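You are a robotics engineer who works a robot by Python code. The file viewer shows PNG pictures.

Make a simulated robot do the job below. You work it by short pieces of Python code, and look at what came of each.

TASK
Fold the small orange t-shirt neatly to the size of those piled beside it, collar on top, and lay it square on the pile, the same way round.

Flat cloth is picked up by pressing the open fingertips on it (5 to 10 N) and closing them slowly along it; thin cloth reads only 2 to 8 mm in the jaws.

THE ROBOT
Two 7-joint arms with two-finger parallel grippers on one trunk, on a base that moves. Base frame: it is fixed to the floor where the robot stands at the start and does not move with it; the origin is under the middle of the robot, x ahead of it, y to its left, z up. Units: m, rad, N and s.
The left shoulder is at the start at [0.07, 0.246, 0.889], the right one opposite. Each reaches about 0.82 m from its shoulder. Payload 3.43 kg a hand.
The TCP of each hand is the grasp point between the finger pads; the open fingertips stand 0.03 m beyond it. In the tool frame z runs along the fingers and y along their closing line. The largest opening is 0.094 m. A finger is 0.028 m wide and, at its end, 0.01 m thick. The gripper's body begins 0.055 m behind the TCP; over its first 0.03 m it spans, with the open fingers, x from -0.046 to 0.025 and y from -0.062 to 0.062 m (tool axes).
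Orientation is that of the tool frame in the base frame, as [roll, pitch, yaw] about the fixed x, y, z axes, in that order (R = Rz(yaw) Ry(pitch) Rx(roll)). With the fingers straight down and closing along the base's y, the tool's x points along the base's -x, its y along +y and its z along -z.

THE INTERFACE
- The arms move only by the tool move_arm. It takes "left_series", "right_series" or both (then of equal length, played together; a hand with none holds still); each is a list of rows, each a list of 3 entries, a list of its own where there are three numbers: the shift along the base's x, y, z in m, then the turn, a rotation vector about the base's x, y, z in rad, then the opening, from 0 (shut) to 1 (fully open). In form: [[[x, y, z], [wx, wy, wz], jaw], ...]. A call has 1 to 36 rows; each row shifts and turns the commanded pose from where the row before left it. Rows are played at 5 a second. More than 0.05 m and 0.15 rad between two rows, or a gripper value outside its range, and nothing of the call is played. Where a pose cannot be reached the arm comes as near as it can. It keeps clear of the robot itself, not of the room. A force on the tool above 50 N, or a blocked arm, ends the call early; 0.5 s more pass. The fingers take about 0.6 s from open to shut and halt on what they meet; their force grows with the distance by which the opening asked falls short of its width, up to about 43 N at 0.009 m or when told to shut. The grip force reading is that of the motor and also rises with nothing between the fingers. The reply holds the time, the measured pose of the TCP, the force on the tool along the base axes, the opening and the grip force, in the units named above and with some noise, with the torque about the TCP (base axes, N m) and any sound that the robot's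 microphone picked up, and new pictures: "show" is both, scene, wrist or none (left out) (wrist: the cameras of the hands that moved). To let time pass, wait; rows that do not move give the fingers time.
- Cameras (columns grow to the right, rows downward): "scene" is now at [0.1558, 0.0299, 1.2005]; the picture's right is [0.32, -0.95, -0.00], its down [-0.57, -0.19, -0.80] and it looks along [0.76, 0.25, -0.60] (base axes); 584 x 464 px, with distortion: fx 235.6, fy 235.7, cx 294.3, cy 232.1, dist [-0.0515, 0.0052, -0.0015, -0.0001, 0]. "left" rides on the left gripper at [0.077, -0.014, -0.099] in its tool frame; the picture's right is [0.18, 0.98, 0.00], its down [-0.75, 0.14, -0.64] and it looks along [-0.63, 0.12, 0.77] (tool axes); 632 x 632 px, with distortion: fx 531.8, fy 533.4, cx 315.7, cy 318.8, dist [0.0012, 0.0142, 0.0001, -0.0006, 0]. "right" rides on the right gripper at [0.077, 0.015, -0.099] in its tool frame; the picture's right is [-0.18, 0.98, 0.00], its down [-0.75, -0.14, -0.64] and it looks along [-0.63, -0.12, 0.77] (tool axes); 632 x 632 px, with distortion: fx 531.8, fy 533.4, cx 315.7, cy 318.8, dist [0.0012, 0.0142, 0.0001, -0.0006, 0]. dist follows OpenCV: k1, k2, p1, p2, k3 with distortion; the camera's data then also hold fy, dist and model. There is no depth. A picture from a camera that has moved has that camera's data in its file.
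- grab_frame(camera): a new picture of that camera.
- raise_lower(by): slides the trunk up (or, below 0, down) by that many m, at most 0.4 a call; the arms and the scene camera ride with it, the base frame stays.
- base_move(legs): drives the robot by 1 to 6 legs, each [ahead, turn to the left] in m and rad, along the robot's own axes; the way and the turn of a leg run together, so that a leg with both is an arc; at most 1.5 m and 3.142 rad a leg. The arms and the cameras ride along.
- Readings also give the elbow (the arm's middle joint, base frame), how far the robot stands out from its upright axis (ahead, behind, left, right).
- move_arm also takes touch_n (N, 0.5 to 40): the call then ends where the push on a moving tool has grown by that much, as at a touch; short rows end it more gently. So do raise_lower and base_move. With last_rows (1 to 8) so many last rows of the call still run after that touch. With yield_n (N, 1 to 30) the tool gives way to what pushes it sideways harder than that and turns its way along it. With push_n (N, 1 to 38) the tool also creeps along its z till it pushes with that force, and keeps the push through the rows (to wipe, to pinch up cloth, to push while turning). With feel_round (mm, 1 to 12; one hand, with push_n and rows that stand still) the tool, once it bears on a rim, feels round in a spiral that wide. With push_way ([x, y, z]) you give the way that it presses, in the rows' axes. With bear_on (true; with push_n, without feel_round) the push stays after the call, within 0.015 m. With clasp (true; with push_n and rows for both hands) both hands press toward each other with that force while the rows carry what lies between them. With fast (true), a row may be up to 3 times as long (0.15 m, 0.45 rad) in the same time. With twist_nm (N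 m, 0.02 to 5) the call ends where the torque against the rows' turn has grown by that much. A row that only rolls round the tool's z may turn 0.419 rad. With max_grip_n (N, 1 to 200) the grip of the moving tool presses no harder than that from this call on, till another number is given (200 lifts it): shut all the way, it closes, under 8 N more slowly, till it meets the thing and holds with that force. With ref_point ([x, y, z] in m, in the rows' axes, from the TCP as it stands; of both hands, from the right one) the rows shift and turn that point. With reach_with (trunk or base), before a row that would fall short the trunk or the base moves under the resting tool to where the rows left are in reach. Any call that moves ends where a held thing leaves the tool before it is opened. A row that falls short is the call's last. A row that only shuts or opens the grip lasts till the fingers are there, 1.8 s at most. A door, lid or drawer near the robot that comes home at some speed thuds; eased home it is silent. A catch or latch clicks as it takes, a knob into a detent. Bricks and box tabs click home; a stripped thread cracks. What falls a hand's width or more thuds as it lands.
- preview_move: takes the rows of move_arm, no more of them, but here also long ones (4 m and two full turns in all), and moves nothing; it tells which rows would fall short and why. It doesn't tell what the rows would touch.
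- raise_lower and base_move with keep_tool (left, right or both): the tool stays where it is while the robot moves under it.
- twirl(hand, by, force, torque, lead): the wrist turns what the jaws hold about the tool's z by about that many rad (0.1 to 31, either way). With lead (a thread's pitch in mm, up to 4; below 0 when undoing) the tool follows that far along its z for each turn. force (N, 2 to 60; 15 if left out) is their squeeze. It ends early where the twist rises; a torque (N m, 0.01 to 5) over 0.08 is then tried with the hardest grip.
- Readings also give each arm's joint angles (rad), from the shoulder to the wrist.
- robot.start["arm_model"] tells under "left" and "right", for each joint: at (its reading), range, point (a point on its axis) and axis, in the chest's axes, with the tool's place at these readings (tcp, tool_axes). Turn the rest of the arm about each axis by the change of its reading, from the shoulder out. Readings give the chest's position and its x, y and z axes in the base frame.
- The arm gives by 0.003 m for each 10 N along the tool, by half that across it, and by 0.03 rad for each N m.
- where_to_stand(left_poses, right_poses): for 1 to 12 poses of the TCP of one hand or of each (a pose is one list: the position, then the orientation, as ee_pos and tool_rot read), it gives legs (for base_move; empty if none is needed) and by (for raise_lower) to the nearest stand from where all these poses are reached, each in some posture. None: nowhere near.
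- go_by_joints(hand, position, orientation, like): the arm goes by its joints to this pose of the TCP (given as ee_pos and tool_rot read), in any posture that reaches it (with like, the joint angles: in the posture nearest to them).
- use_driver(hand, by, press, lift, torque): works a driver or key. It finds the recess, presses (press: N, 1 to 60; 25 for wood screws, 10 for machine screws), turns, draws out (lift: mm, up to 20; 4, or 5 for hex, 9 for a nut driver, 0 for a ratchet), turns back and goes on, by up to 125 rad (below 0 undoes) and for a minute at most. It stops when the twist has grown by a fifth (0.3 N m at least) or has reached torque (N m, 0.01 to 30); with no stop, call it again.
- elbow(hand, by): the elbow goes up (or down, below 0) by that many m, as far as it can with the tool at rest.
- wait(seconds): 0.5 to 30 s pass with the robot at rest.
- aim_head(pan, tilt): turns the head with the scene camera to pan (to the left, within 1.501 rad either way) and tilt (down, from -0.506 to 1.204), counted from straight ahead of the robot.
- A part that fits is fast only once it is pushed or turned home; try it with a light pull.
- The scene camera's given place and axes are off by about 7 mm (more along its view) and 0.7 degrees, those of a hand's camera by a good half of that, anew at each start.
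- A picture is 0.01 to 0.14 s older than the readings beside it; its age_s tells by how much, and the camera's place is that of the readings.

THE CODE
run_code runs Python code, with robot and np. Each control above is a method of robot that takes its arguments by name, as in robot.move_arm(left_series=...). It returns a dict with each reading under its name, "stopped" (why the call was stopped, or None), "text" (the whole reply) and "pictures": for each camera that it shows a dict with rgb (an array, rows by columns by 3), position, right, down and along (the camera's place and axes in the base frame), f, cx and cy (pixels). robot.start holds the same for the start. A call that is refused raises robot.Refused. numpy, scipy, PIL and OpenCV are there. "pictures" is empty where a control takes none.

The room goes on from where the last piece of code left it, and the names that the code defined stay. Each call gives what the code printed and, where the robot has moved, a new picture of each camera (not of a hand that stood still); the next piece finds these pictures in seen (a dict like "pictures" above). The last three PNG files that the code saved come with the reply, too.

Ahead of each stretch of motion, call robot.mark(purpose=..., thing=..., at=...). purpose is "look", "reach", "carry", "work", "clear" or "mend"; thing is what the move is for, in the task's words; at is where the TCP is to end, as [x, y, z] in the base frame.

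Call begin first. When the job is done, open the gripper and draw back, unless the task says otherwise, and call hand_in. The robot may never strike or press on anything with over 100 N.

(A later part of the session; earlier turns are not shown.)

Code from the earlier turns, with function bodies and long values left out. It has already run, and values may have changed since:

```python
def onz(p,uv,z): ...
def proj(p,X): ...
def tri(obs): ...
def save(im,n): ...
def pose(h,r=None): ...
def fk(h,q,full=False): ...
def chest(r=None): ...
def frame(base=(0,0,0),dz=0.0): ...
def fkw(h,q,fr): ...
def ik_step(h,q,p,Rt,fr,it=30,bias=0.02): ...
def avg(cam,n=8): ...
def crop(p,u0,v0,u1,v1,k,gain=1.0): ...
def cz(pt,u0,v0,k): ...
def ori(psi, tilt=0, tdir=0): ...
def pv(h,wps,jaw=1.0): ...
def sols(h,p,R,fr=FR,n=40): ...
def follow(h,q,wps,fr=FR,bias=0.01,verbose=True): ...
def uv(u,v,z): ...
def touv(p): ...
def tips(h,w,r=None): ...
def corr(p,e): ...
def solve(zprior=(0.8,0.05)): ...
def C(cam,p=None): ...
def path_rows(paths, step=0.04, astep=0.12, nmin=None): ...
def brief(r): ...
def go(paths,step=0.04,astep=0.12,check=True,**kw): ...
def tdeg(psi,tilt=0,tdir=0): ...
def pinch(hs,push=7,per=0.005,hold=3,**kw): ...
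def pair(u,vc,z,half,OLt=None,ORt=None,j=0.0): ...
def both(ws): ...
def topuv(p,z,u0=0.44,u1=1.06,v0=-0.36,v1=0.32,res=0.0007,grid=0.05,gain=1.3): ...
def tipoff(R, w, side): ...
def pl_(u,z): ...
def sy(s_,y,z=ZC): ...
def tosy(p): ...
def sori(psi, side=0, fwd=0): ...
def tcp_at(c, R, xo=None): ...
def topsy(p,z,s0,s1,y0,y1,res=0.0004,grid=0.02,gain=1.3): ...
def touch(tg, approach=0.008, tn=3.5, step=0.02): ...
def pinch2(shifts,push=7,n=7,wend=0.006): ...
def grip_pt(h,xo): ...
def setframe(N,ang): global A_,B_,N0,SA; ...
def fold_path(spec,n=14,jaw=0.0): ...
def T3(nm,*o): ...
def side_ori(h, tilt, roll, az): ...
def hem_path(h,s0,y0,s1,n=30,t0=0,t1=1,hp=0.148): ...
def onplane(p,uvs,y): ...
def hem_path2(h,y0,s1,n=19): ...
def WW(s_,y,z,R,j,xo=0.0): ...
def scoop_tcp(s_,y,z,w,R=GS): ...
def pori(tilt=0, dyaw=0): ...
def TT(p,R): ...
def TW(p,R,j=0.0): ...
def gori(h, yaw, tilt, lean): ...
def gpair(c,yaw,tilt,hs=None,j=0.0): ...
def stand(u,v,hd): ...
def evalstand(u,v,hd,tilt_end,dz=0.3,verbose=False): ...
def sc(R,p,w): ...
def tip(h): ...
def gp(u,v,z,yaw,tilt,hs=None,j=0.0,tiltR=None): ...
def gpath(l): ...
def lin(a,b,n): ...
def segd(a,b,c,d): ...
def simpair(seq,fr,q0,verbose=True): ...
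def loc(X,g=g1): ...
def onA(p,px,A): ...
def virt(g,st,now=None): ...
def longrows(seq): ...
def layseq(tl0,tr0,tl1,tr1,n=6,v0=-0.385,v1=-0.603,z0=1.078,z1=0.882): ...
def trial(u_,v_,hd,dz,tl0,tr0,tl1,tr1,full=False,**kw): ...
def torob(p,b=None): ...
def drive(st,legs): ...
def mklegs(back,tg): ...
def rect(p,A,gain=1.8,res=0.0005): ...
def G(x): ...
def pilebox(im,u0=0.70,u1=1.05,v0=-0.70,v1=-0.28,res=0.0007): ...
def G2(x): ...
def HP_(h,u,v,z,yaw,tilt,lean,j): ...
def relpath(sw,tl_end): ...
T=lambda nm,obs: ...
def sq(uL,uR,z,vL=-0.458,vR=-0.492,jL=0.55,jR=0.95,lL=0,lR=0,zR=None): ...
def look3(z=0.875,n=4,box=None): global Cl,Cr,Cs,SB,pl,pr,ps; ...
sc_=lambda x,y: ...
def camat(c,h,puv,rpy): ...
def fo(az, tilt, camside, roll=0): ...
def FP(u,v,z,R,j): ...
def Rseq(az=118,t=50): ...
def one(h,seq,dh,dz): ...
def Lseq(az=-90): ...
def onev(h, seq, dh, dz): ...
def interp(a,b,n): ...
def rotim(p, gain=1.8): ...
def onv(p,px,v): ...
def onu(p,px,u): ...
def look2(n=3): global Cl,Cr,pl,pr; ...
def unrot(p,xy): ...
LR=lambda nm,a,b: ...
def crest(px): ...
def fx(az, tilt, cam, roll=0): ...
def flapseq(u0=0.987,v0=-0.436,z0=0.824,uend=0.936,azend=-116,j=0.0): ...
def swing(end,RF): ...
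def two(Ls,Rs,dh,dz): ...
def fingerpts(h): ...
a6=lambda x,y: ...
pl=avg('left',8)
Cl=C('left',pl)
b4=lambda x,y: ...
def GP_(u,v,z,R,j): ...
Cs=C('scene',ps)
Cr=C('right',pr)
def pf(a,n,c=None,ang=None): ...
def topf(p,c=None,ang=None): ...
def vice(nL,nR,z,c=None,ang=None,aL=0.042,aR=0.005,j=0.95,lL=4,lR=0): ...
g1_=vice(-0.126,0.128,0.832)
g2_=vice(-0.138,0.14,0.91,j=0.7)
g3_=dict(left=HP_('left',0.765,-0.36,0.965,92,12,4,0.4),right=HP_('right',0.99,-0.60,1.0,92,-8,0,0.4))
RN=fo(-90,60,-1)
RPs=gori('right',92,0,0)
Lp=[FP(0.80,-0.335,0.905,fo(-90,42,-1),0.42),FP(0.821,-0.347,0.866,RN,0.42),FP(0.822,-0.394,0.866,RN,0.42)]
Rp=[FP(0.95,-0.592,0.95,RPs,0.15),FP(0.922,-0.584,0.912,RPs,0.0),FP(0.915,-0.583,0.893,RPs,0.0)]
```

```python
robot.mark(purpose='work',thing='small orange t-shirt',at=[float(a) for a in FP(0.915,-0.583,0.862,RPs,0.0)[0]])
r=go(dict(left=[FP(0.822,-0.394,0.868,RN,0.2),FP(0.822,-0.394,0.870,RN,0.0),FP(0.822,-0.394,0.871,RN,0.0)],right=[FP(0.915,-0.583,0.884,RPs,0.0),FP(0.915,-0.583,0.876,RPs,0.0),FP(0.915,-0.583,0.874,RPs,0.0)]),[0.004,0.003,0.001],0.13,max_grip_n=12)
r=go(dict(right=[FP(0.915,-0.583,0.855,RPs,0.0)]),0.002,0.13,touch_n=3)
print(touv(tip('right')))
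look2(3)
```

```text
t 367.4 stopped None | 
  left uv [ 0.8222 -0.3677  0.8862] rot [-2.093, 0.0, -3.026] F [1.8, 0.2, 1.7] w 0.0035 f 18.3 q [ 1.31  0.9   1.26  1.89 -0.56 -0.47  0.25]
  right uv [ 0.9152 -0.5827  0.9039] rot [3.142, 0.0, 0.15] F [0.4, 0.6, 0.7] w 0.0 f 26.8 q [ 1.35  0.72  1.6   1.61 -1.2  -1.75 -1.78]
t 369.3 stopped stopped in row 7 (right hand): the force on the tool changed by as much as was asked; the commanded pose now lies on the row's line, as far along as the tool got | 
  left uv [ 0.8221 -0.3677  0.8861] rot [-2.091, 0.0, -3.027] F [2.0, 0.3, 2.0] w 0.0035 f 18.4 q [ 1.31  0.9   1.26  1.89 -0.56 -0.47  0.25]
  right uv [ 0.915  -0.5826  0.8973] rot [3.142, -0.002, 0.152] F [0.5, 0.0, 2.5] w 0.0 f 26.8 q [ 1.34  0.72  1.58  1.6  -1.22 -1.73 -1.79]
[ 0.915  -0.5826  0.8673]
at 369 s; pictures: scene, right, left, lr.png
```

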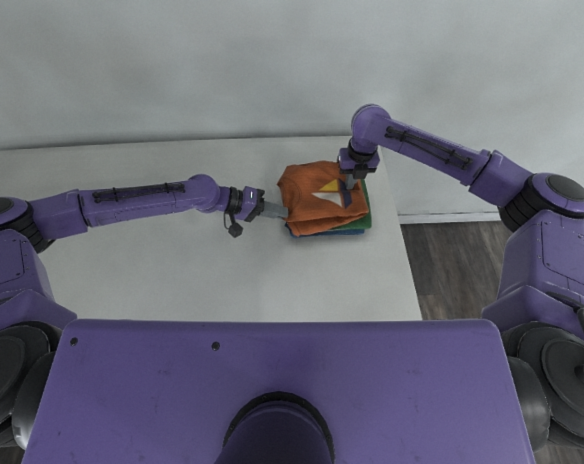

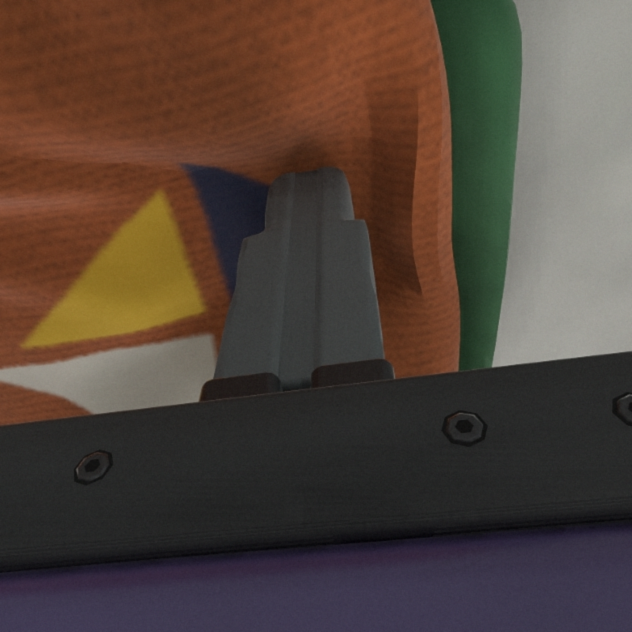

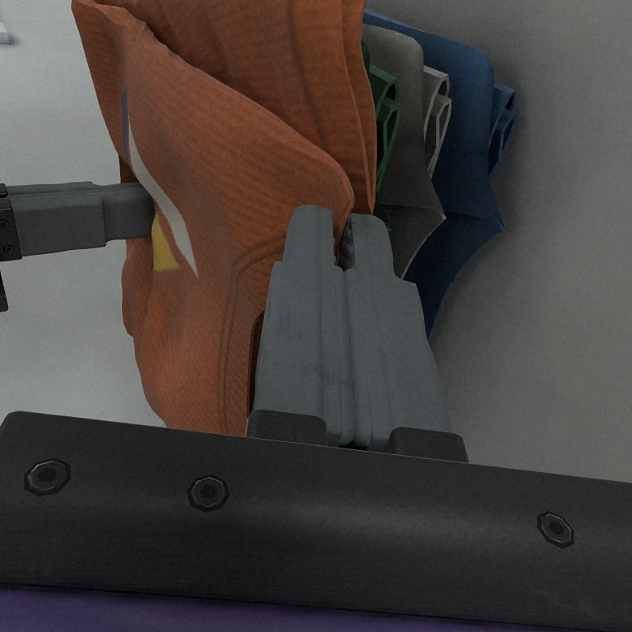

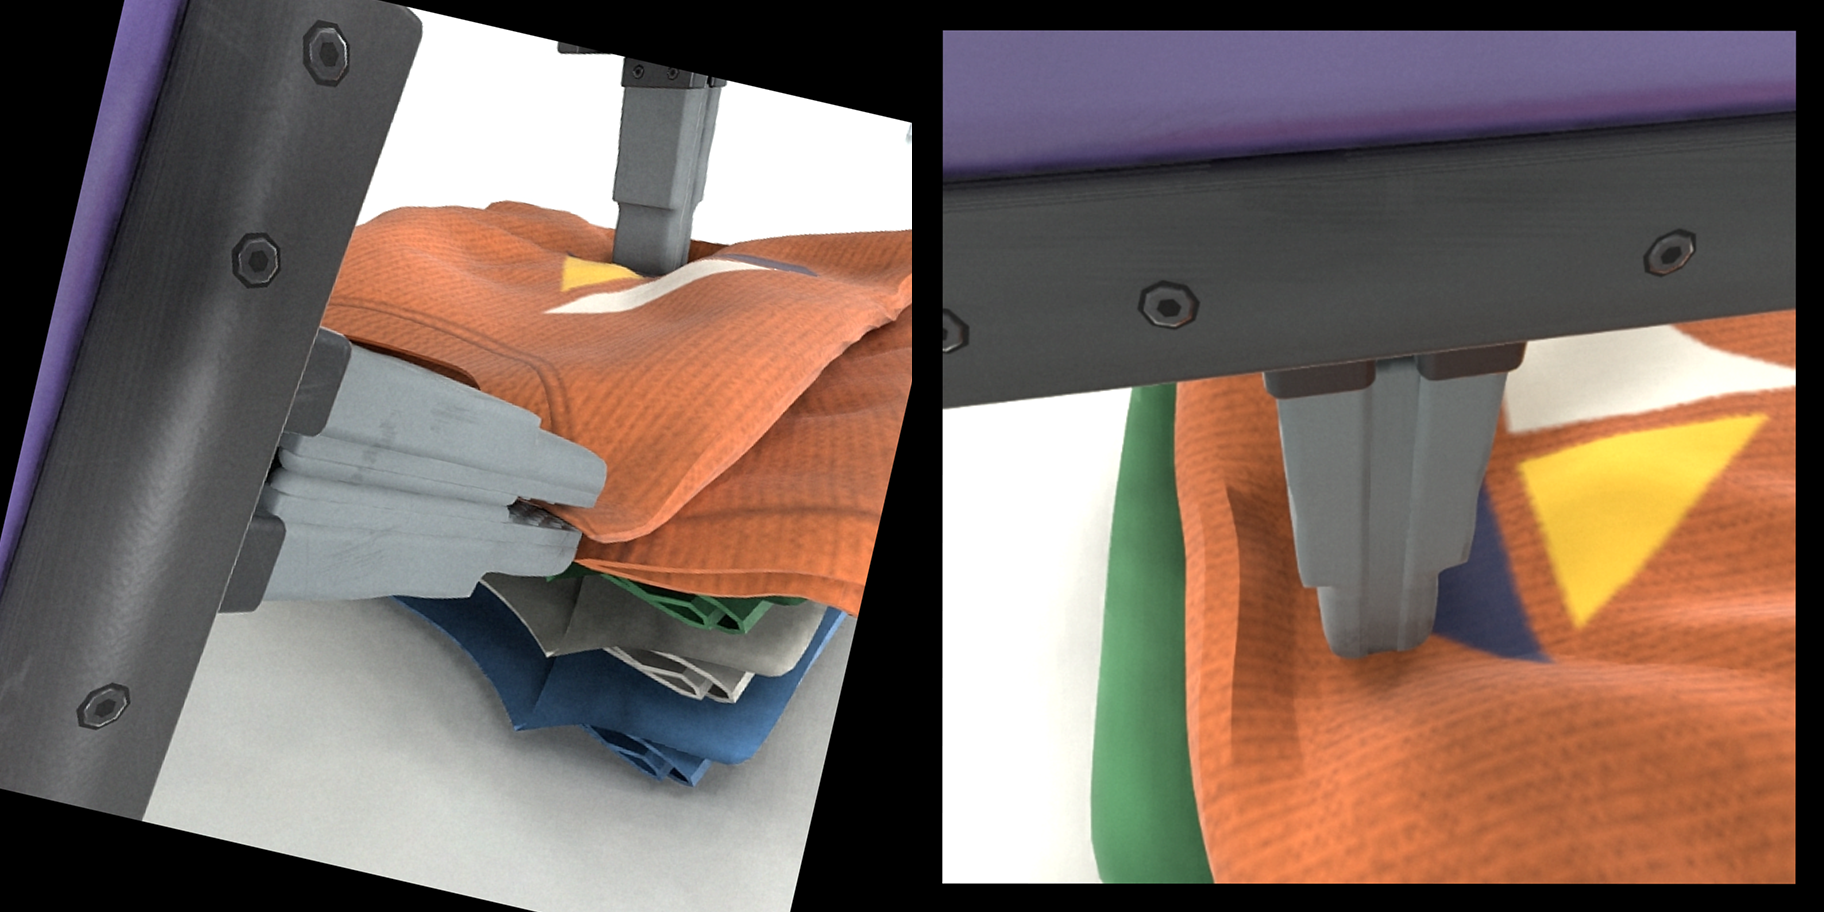

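```python
ps0=avg('scene',8)
r=go(dict(left=[FP(0.818,-0.396,0.878,RN,0.0),FP(0.807,-0.403,0.880,RN,0.0)],right=[FP(0.911,-0.586,0.8668,RPs,0.0),FP(0.901,-0.593,0.8668,RPs,0.0)]),0.004,0.13)
ps=avg('scene',8);Cs=C('scene',ps)
save(np.hstack([pilebox(topuv(C('scene',q),0.855,0.70,1.05,-0.70,-0.28,0.0007,0.05,1.3)) for q in(ps0,ps)]),'top.png')
look2(3)
```

```text
t 371.2 stopped None | 
  left uv [ 0.8074 -0.3768  0.8952] rot [-2.093, 0.0, -3.026] F [2.3, 0.3, 1.1] w 0.0034 f 18.0 q [ 1.36  0.9   1.21  1.96 -0.61 -0.4   0.29]
  right uv [ 0.9015 -0.5929  0.897 ] rot [-3.14, -0.004, 0.15] F [2.6, 1.5, 2.5] w 0.0 f 26.7 q [ 1.35  0.78  1.57  1.67 -1.22 -1.72 -1.78]
at 372 s; pictures: scene, right, left, top.png, lr.png
```

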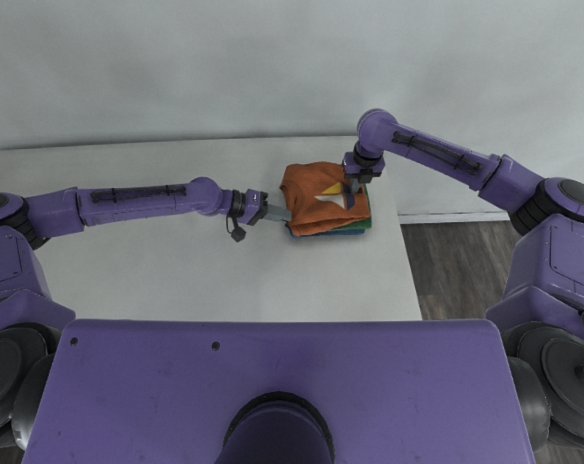

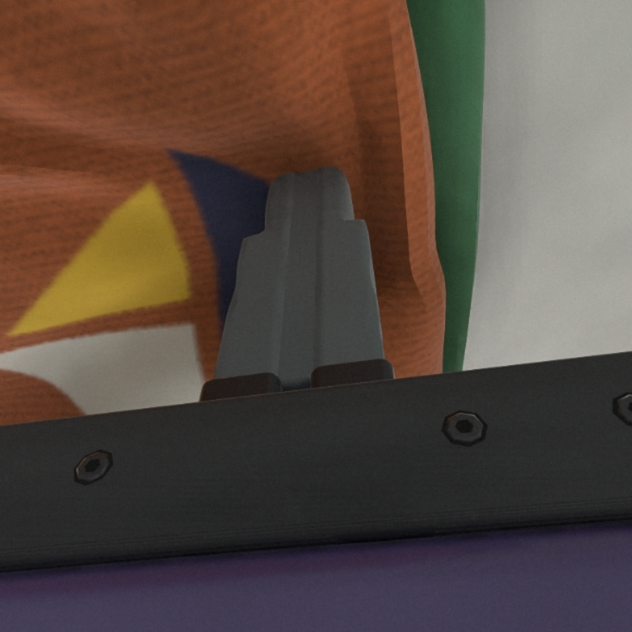

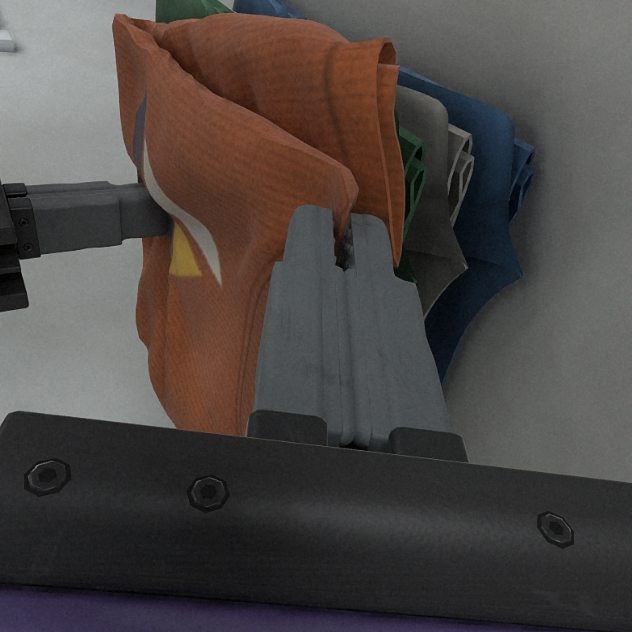

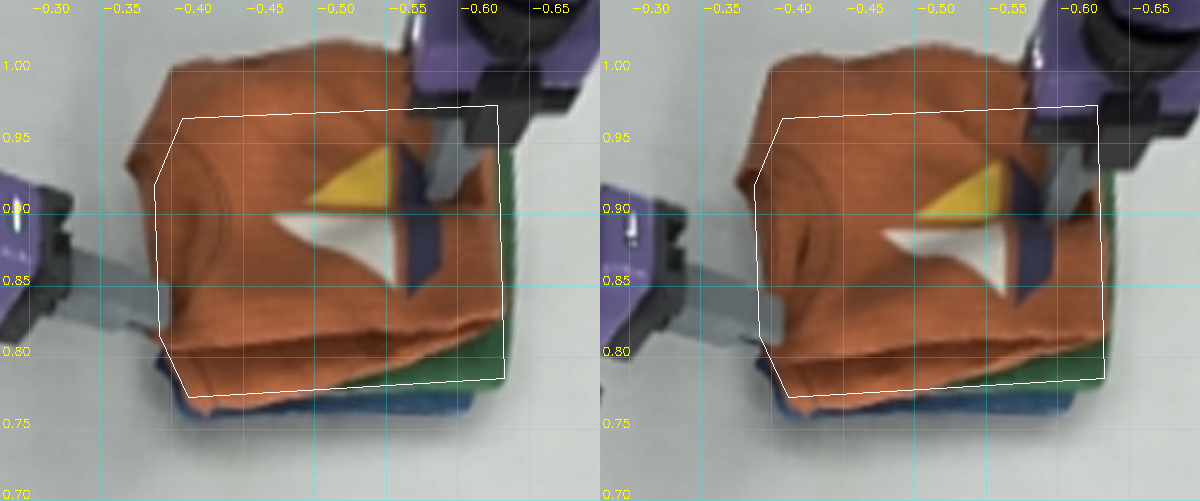

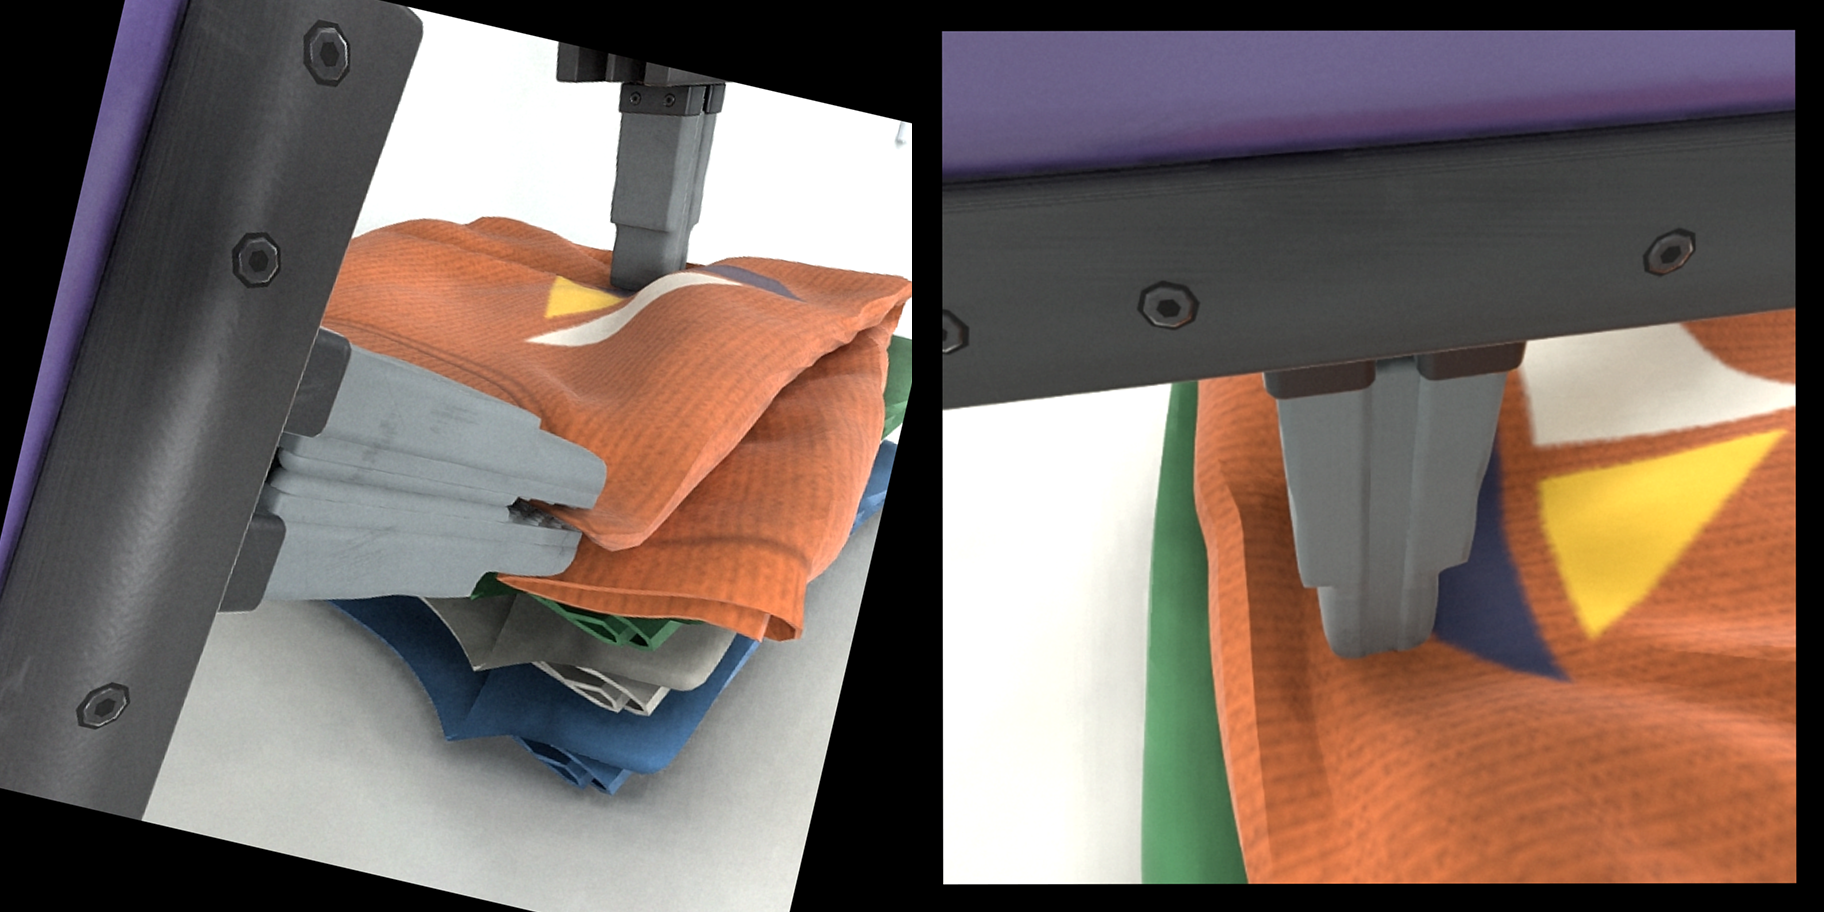

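```python
T('foldN',[(Cl,(115,16)),(Cs,proj(Cs,uv(0.828,-0.638,0.855))[0])])
RC=fo(92,48,-1)
Rp=[FP(0.902,-0.596,0.895,RPs,0.1),FP(0.87,-0.63,0.915,fo(92,22,-1),0.4),FP(0.83,-0.645,0.89,RC,0.48),FP(0.828,-0.635,0.8795,RC,0.48),FP(0.827,-0.600,0.8795,RC,0.48)]
robot.mark(purpose='reach',thing='small orange t-shirt',at=[float(a) for a in Rp[-1][0]])
r=go(dict(right=Rp),[0.015,0.025,0.025,0.01,0.008],0.13)
look2(3)
```

```text
foldN (array([ 0.808, -0.626,  0.883]), [array([-3.3,  8.8]), array([0.2, 1.7])])
t 375.4 stopped None | 
  left uv [ 0.8071 -0.3769  0.8952] rot [-2.093, 0.0, -3.026] F [1.8, 0.9, 0.6] w 0.0034 f 17.6 q [ 1.37  0.9   1.21  1.96 -0.61 -0.4   0.3 ]
  right uv [ 0.8269 -0.6237  0.8993] rot [-2.309, 0.0, 0.162] F [0.6, -1.7, 2.2] w 0.045 f 0.0 q [ 0.98  1.24  1.8   1.81 -0.64 -1.2  -2.69]
at 376 s; pictures: scene, right, lr.png
```

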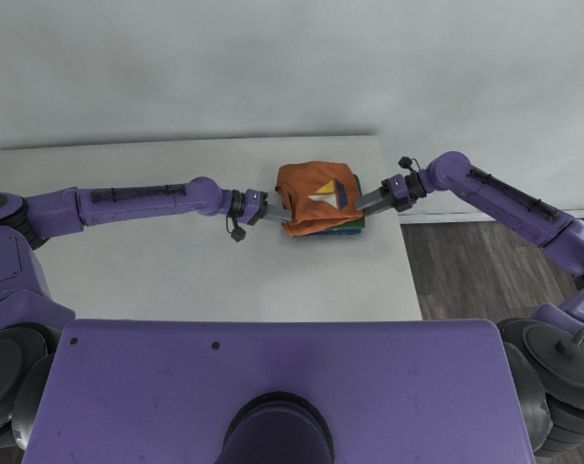

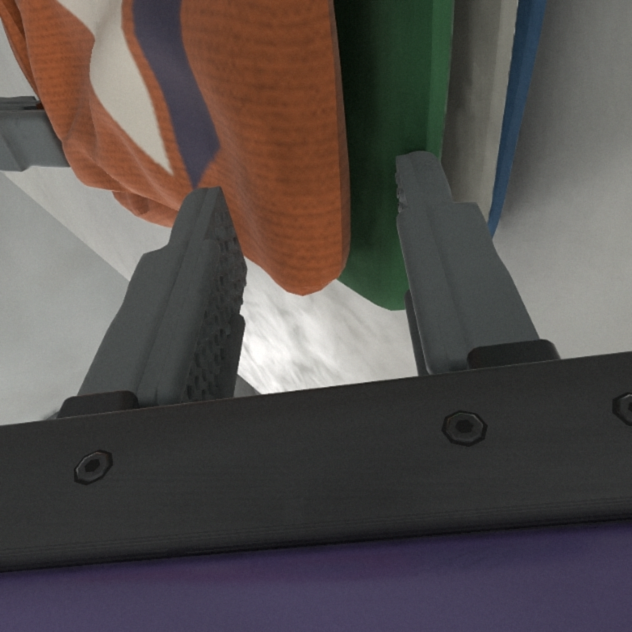

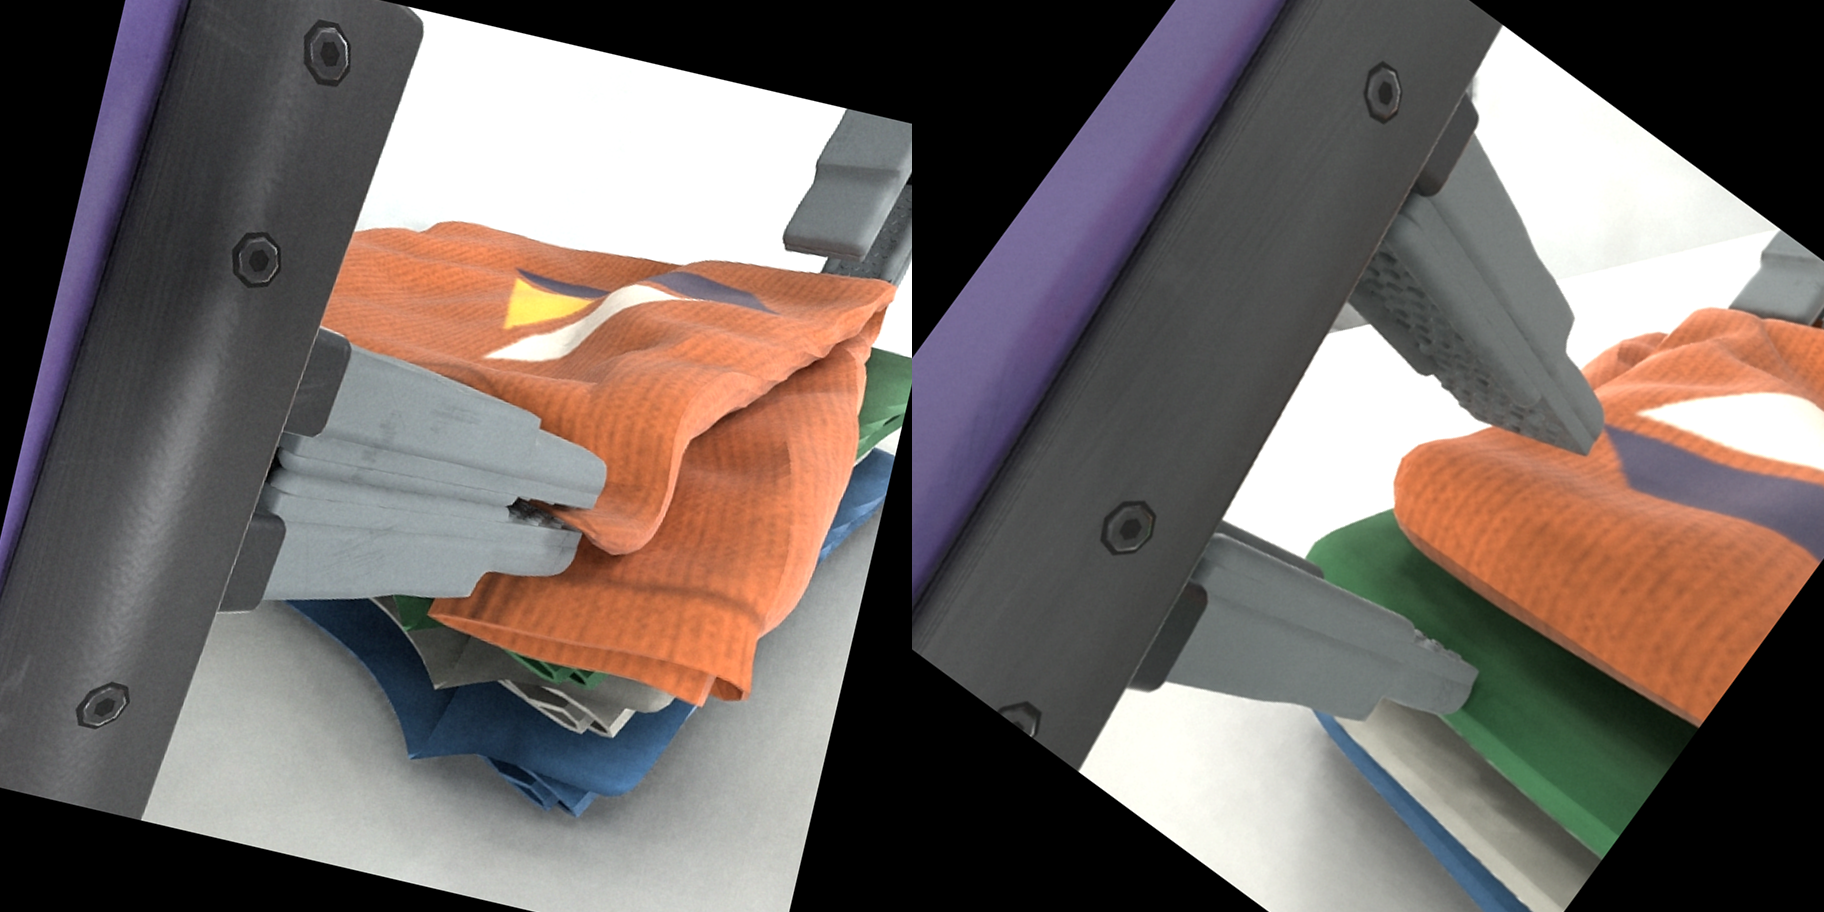

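```python
ps=avg('scene',8);Cs=C('scene',ps)
save(np.hstack([pilebox(topuv(Cs,z,0.70,1.05,-0.70,-0.28,0.0007,0.05,1.3)) for z in(0.852,0.878)]),'top.png')
LR('foldN',(893,288),(1400,470))
LR('greenNF',(905,355),(1325,535))
for px in[(350,230),(345,130),(338,40)]:print('nose',[touv(onz(Cr,[px],z)[0]).round(3) for z in(0.868,0.875)])
for px in[(447,30),(442,150)]:print('green end',[touv(onz(Cr,[px],z)[0]).round(3) for z in(0.845,0.85)])
print({k:touv(v).round(3) for k,v in fingerpts('right').items()})
```

```text
foldN (array([ 0.802, -0.599,  0.885]), [array([0.7, 1. ]), array([-0.1,  1.7])])
greenNF (array([ 0.79 , -0.607,  0.862]), [array([-5.1, -7.5]), array([  0.9, -11.8])])
nose [array([ 0.816, -0.602,  0.868]), array([ 0.823, -0.61 ,  0.875])]
nose [array([ 0.847, -0.605,  0.868]), array([ 0.852, -0.612,  0.875])]
nose [array([ 0.868, -0.606,  0.868]), array([ 0.871, -0.614,  0.875])]
green end [array([ 0.865, -0.618,  0.845]), array([ 0.866, -0.622,  0.85 ])]
green end [array([ 0.835, -0.617,  0.845]), array([ 0.838, -0.621,  0.85 ])]
{'a_top': array([ 0.841, -0.616,  0.862]), 'a_bot': array([ 0.813, -0.617,  0.862]), 'b_top': array([ 0.839, -0.586,  0.896]), 'b_bot': array([ 0.811, -0.587,  0.896])}
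at 376 s; pictures: top.png
```

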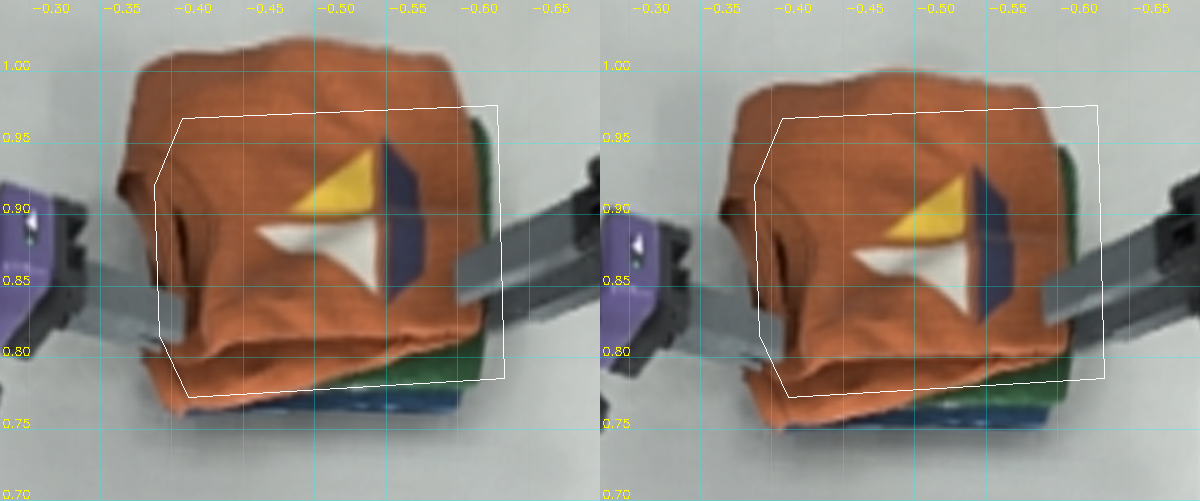

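```python
Rp=[FP(0.827,-0.602,0.8845,RC,0.48),FP(0.827,-0.584,0.8845,RC,0.48)]
r=go(dict(left=[FP(0.807,-0.394,0.881,RN,0.0),FP(0.807,-0.388,0.881,RN,0.0)],right=Rp),[0.005,0.005],0.13)
ps=avg('scene',8);Cs=C('scene',ps)
save(np.hstack([pilebox(topuv(Cs,z,0.70,1.05,-0.70,-0.28,0.0007,0.05,1.3)) for z in(0.852,0.878)]),'top.png')
look2(3)
```

```text
t 377.4 stopped None | 
  left uv [ 0.8067 -0.3624  0.8963] rot [-2.093, 0.0, -3.026] F [1.7, -0.5, 1.2] w 0.0034 f 18.2 q [ 1.36  0.95  1.22  1.97 -0.58 -0.44  0.27]
  right uv [ 0.8284 -0.6056  0.9048] rot [-2.302, 0.0, 0.152] F [0.6, -1.6, 1.5] w 0.045 f 0.0 q [ 1.    1.22  1.79  1.83 -0.67 -1.16 -2.64]
at 377 s; pictures: scene, right, left, top.png, lr.png
```

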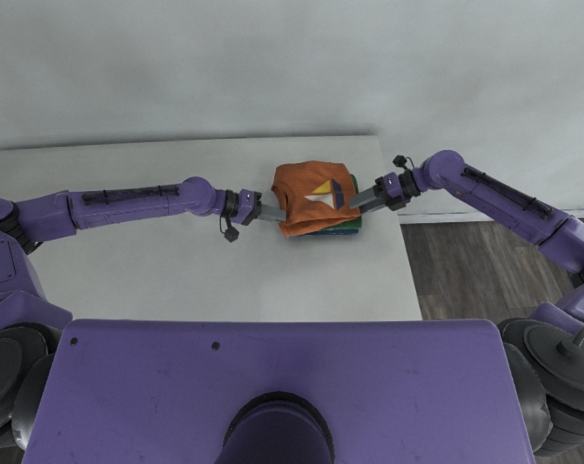

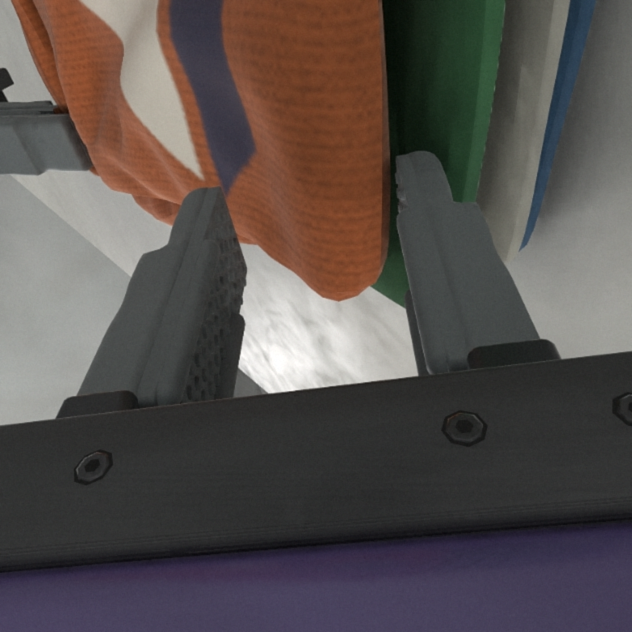

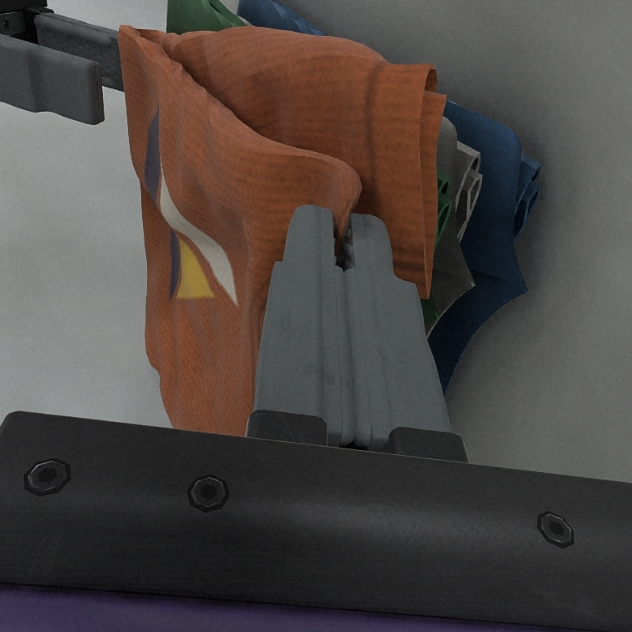

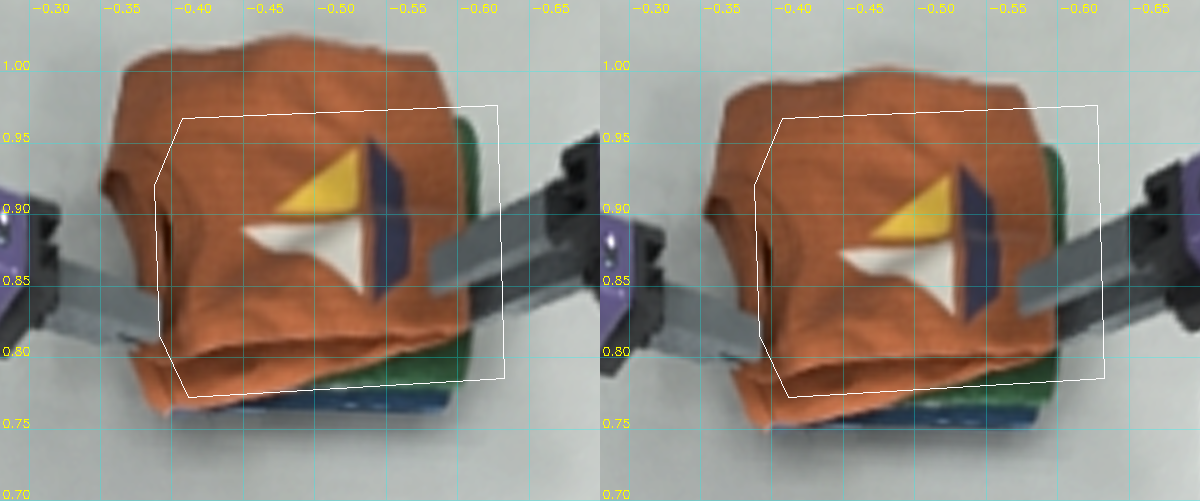

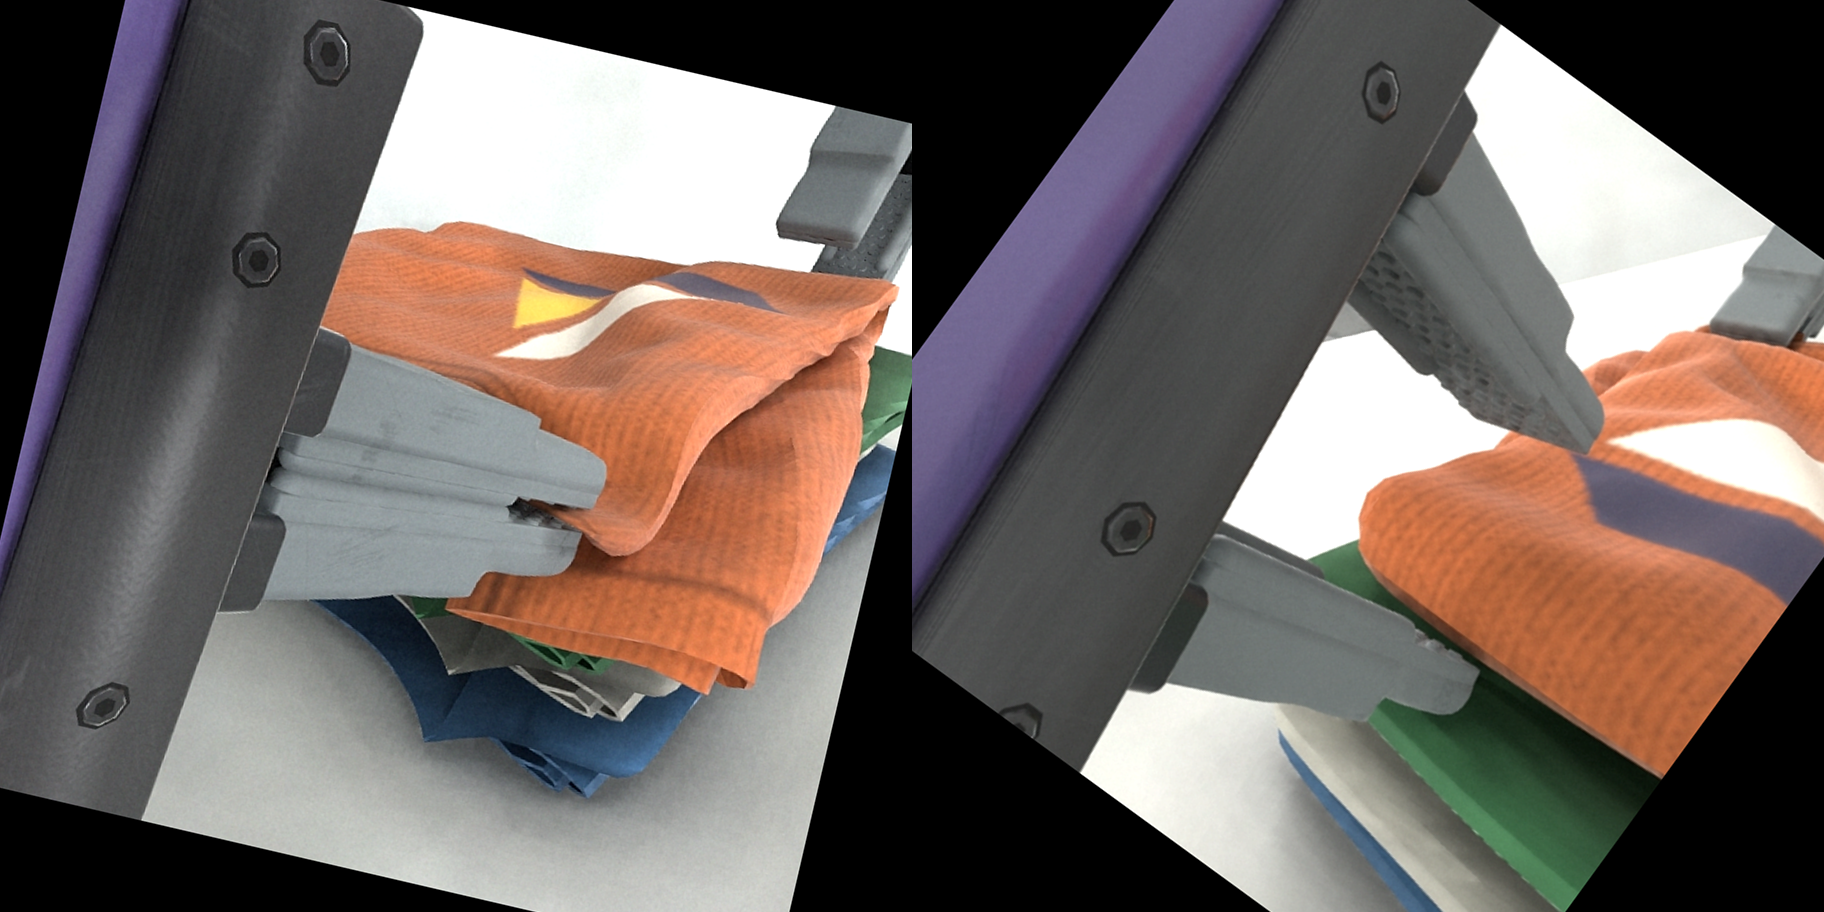

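```python
Rp=[FP(0.827,-0.584,0.8855,RC,0.42),FP(0.827,-0.581,0.8825,RC,0.25),FP(0.827,-0.580,0.879,RC,0.0),FP(0.827,-0.580,0.8785,RC,0.0)]
robot.mark(purpose='work',thing='small orange t-shirt',at=[float(a) for a in FP(0.80,-0.598,0.879,RC,0)[0]])
r=go(dict(right=Rp),[0.001,0.0022,0.002,0.0003],0.13,max_grip_n=20)
ps=avg('scene',8);Cs=C('scene',ps)
save(np.hstack([pilebox(topuv(Cs,z,0.70,1.05,-0.70,-0.28,0.0007,0.05,1.3)) for z in(0.852,0.878)]),'top.png')
look2(3)
```

```text
t 379.7 stopped None | 
  left uv [ 0.807  -0.3621  0.8962] rot [-2.093, 0.0, -3.026] F [1.8, -0.2, 1.0] w 0.0034 f 17.9 q [ 1.36  0.95  1.22  1.97 -0.58 -0.44  0.27]
  right uv [ 0.8273 -0.6019  0.8977] rot [-2.302, 0.0, 0.154] F [0.4, 0.4, 0.1] w 0.0074 f 10.1 q [ 0.99  1.21  1.78  1.83 -0.68 -1.14 -2.65]
at 380 s; pictures: scene, right, top.png, lr.png
```

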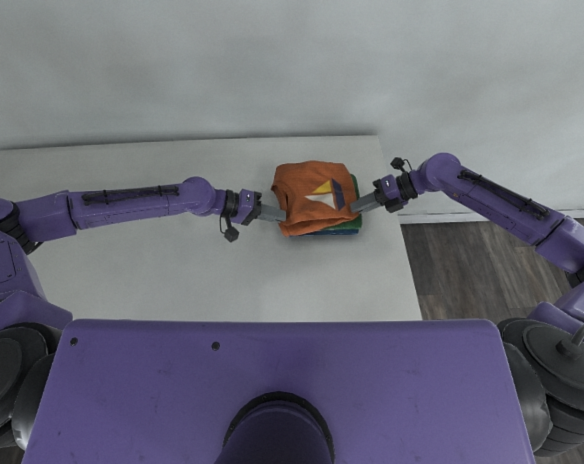

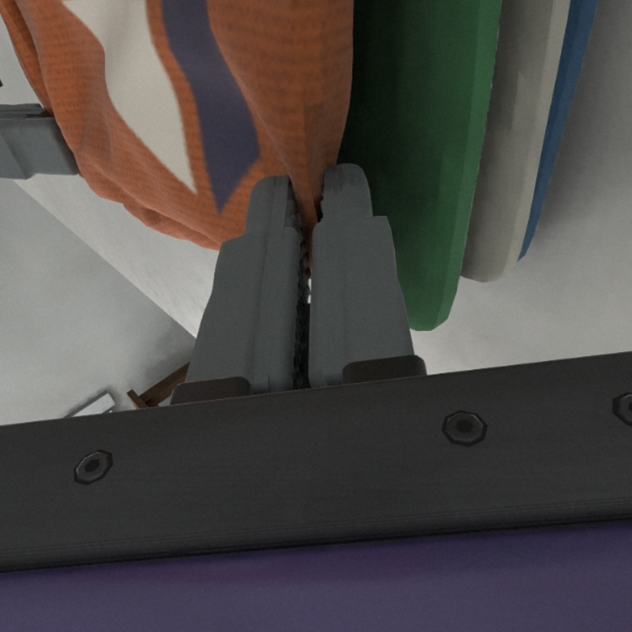

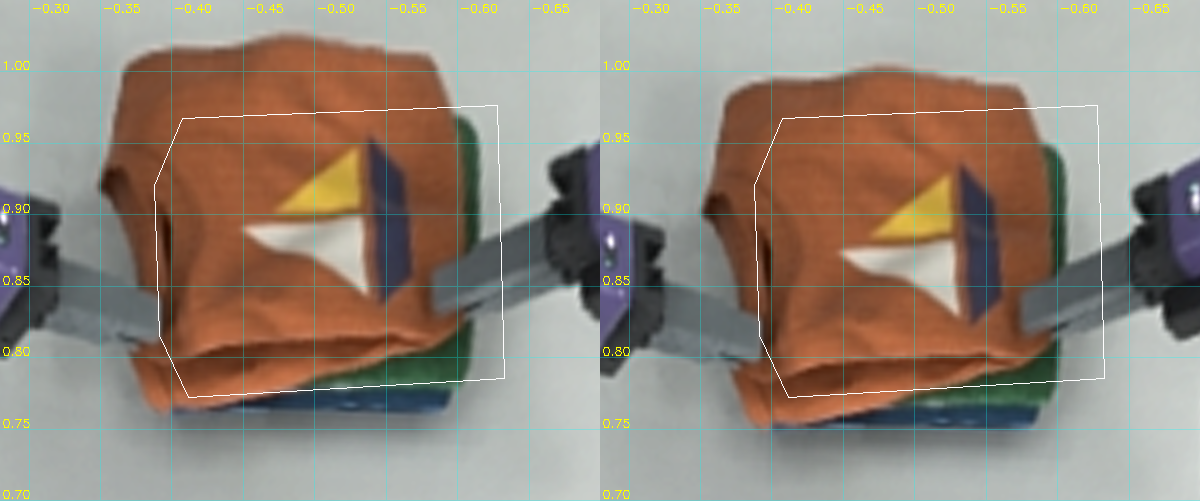

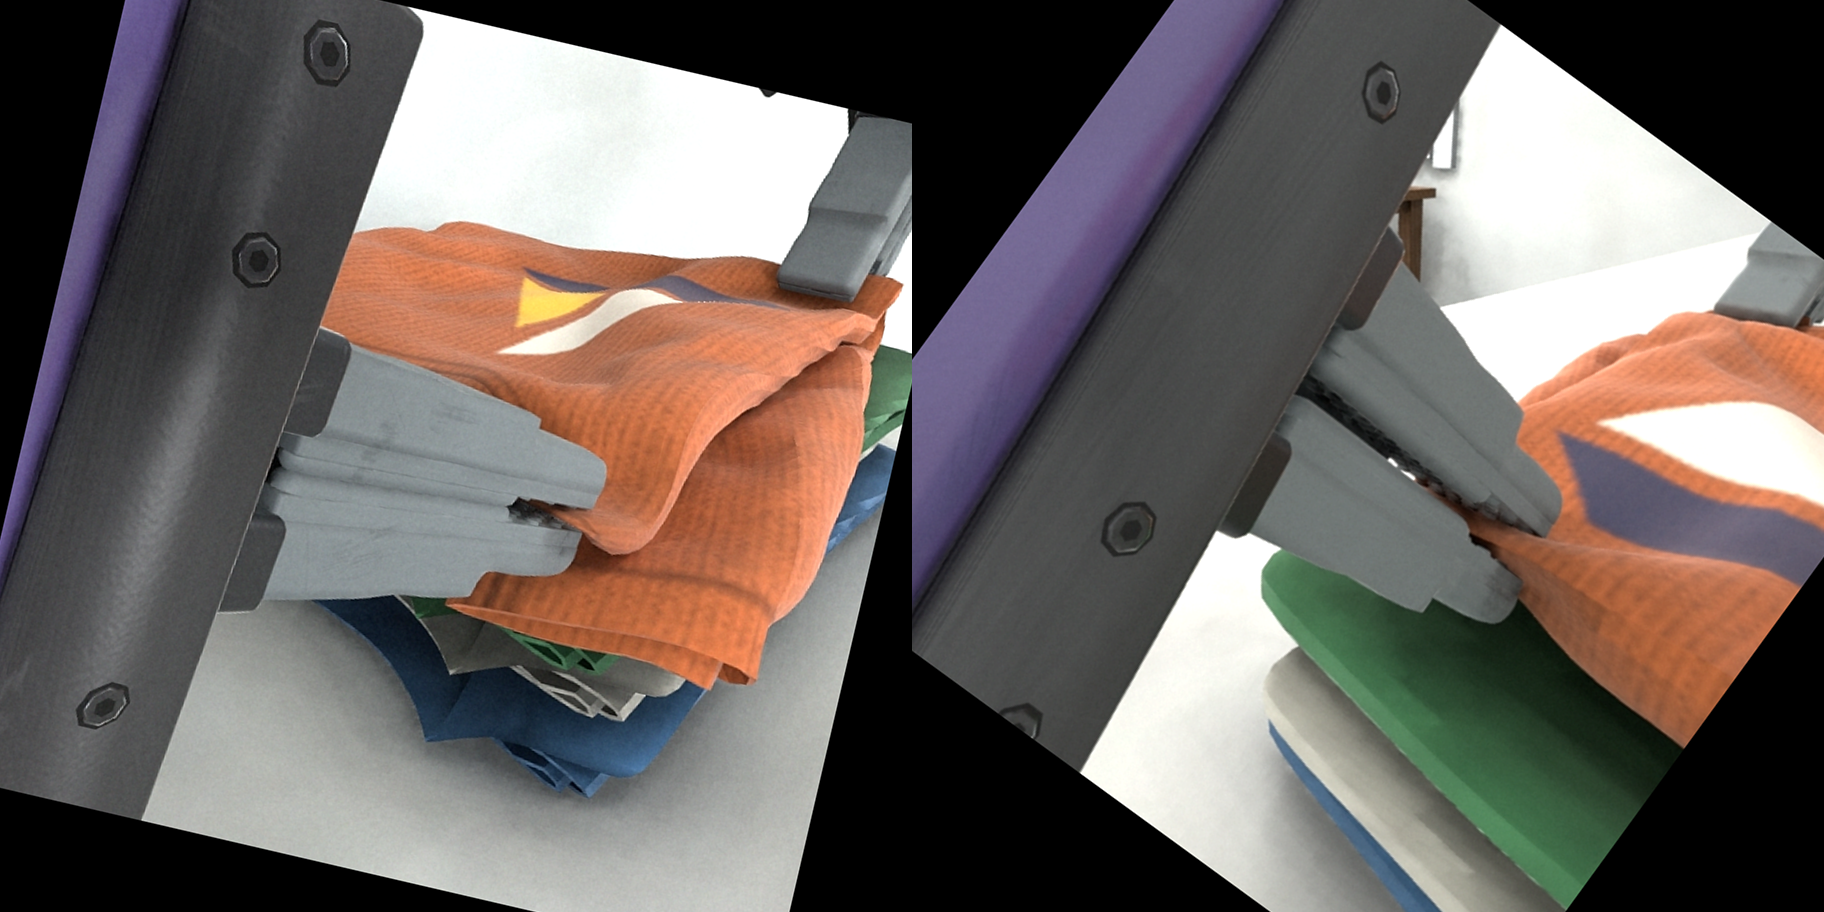

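```python
r=go(dict(left=[FP(0.803,-0.389,0.884,RN,0.0),FP(0.794,-0.391,0.884,RN,0.0)],right=[FP(0.820,-0.583,0.885,RC,0.0),FP(0.800,-0.593,0.884,fo(89,48,-1),0.0)]),0.005,0.13)
ps=avg('scene',8);Cs=C('scene',ps)
save(np.hstack([pilebox(topuv(Cs,z,0.70,1.05,-0.70,-0.28,0.0007,0.05,1.3)) for z in(0.855,0.88)]),'top.png')
look2(3)
```

```text
t 382.0 stopped None | 
  left uv [ 0.7944 -0.3652  0.8982] rot [-2.093, 0.0, -3.026] F [2.1, 0.4, 0.5] w 0.0034 f 17.8 q [ 1.38  0.96  1.18  2.02 -0.62 -0.4   0.28]
  right uv [ 0.8002 -0.615   0.9044] rot [-2.304, 0.003, 0.098] F [1.4, 2.4, -0.6] w 0.0062 f 31.7 q [ 0.97  1.34  1.77  1.96 -0.7  -1.06 -2.66]
at 382 s; pictures: scene, right, left, top.png, lr.png
```

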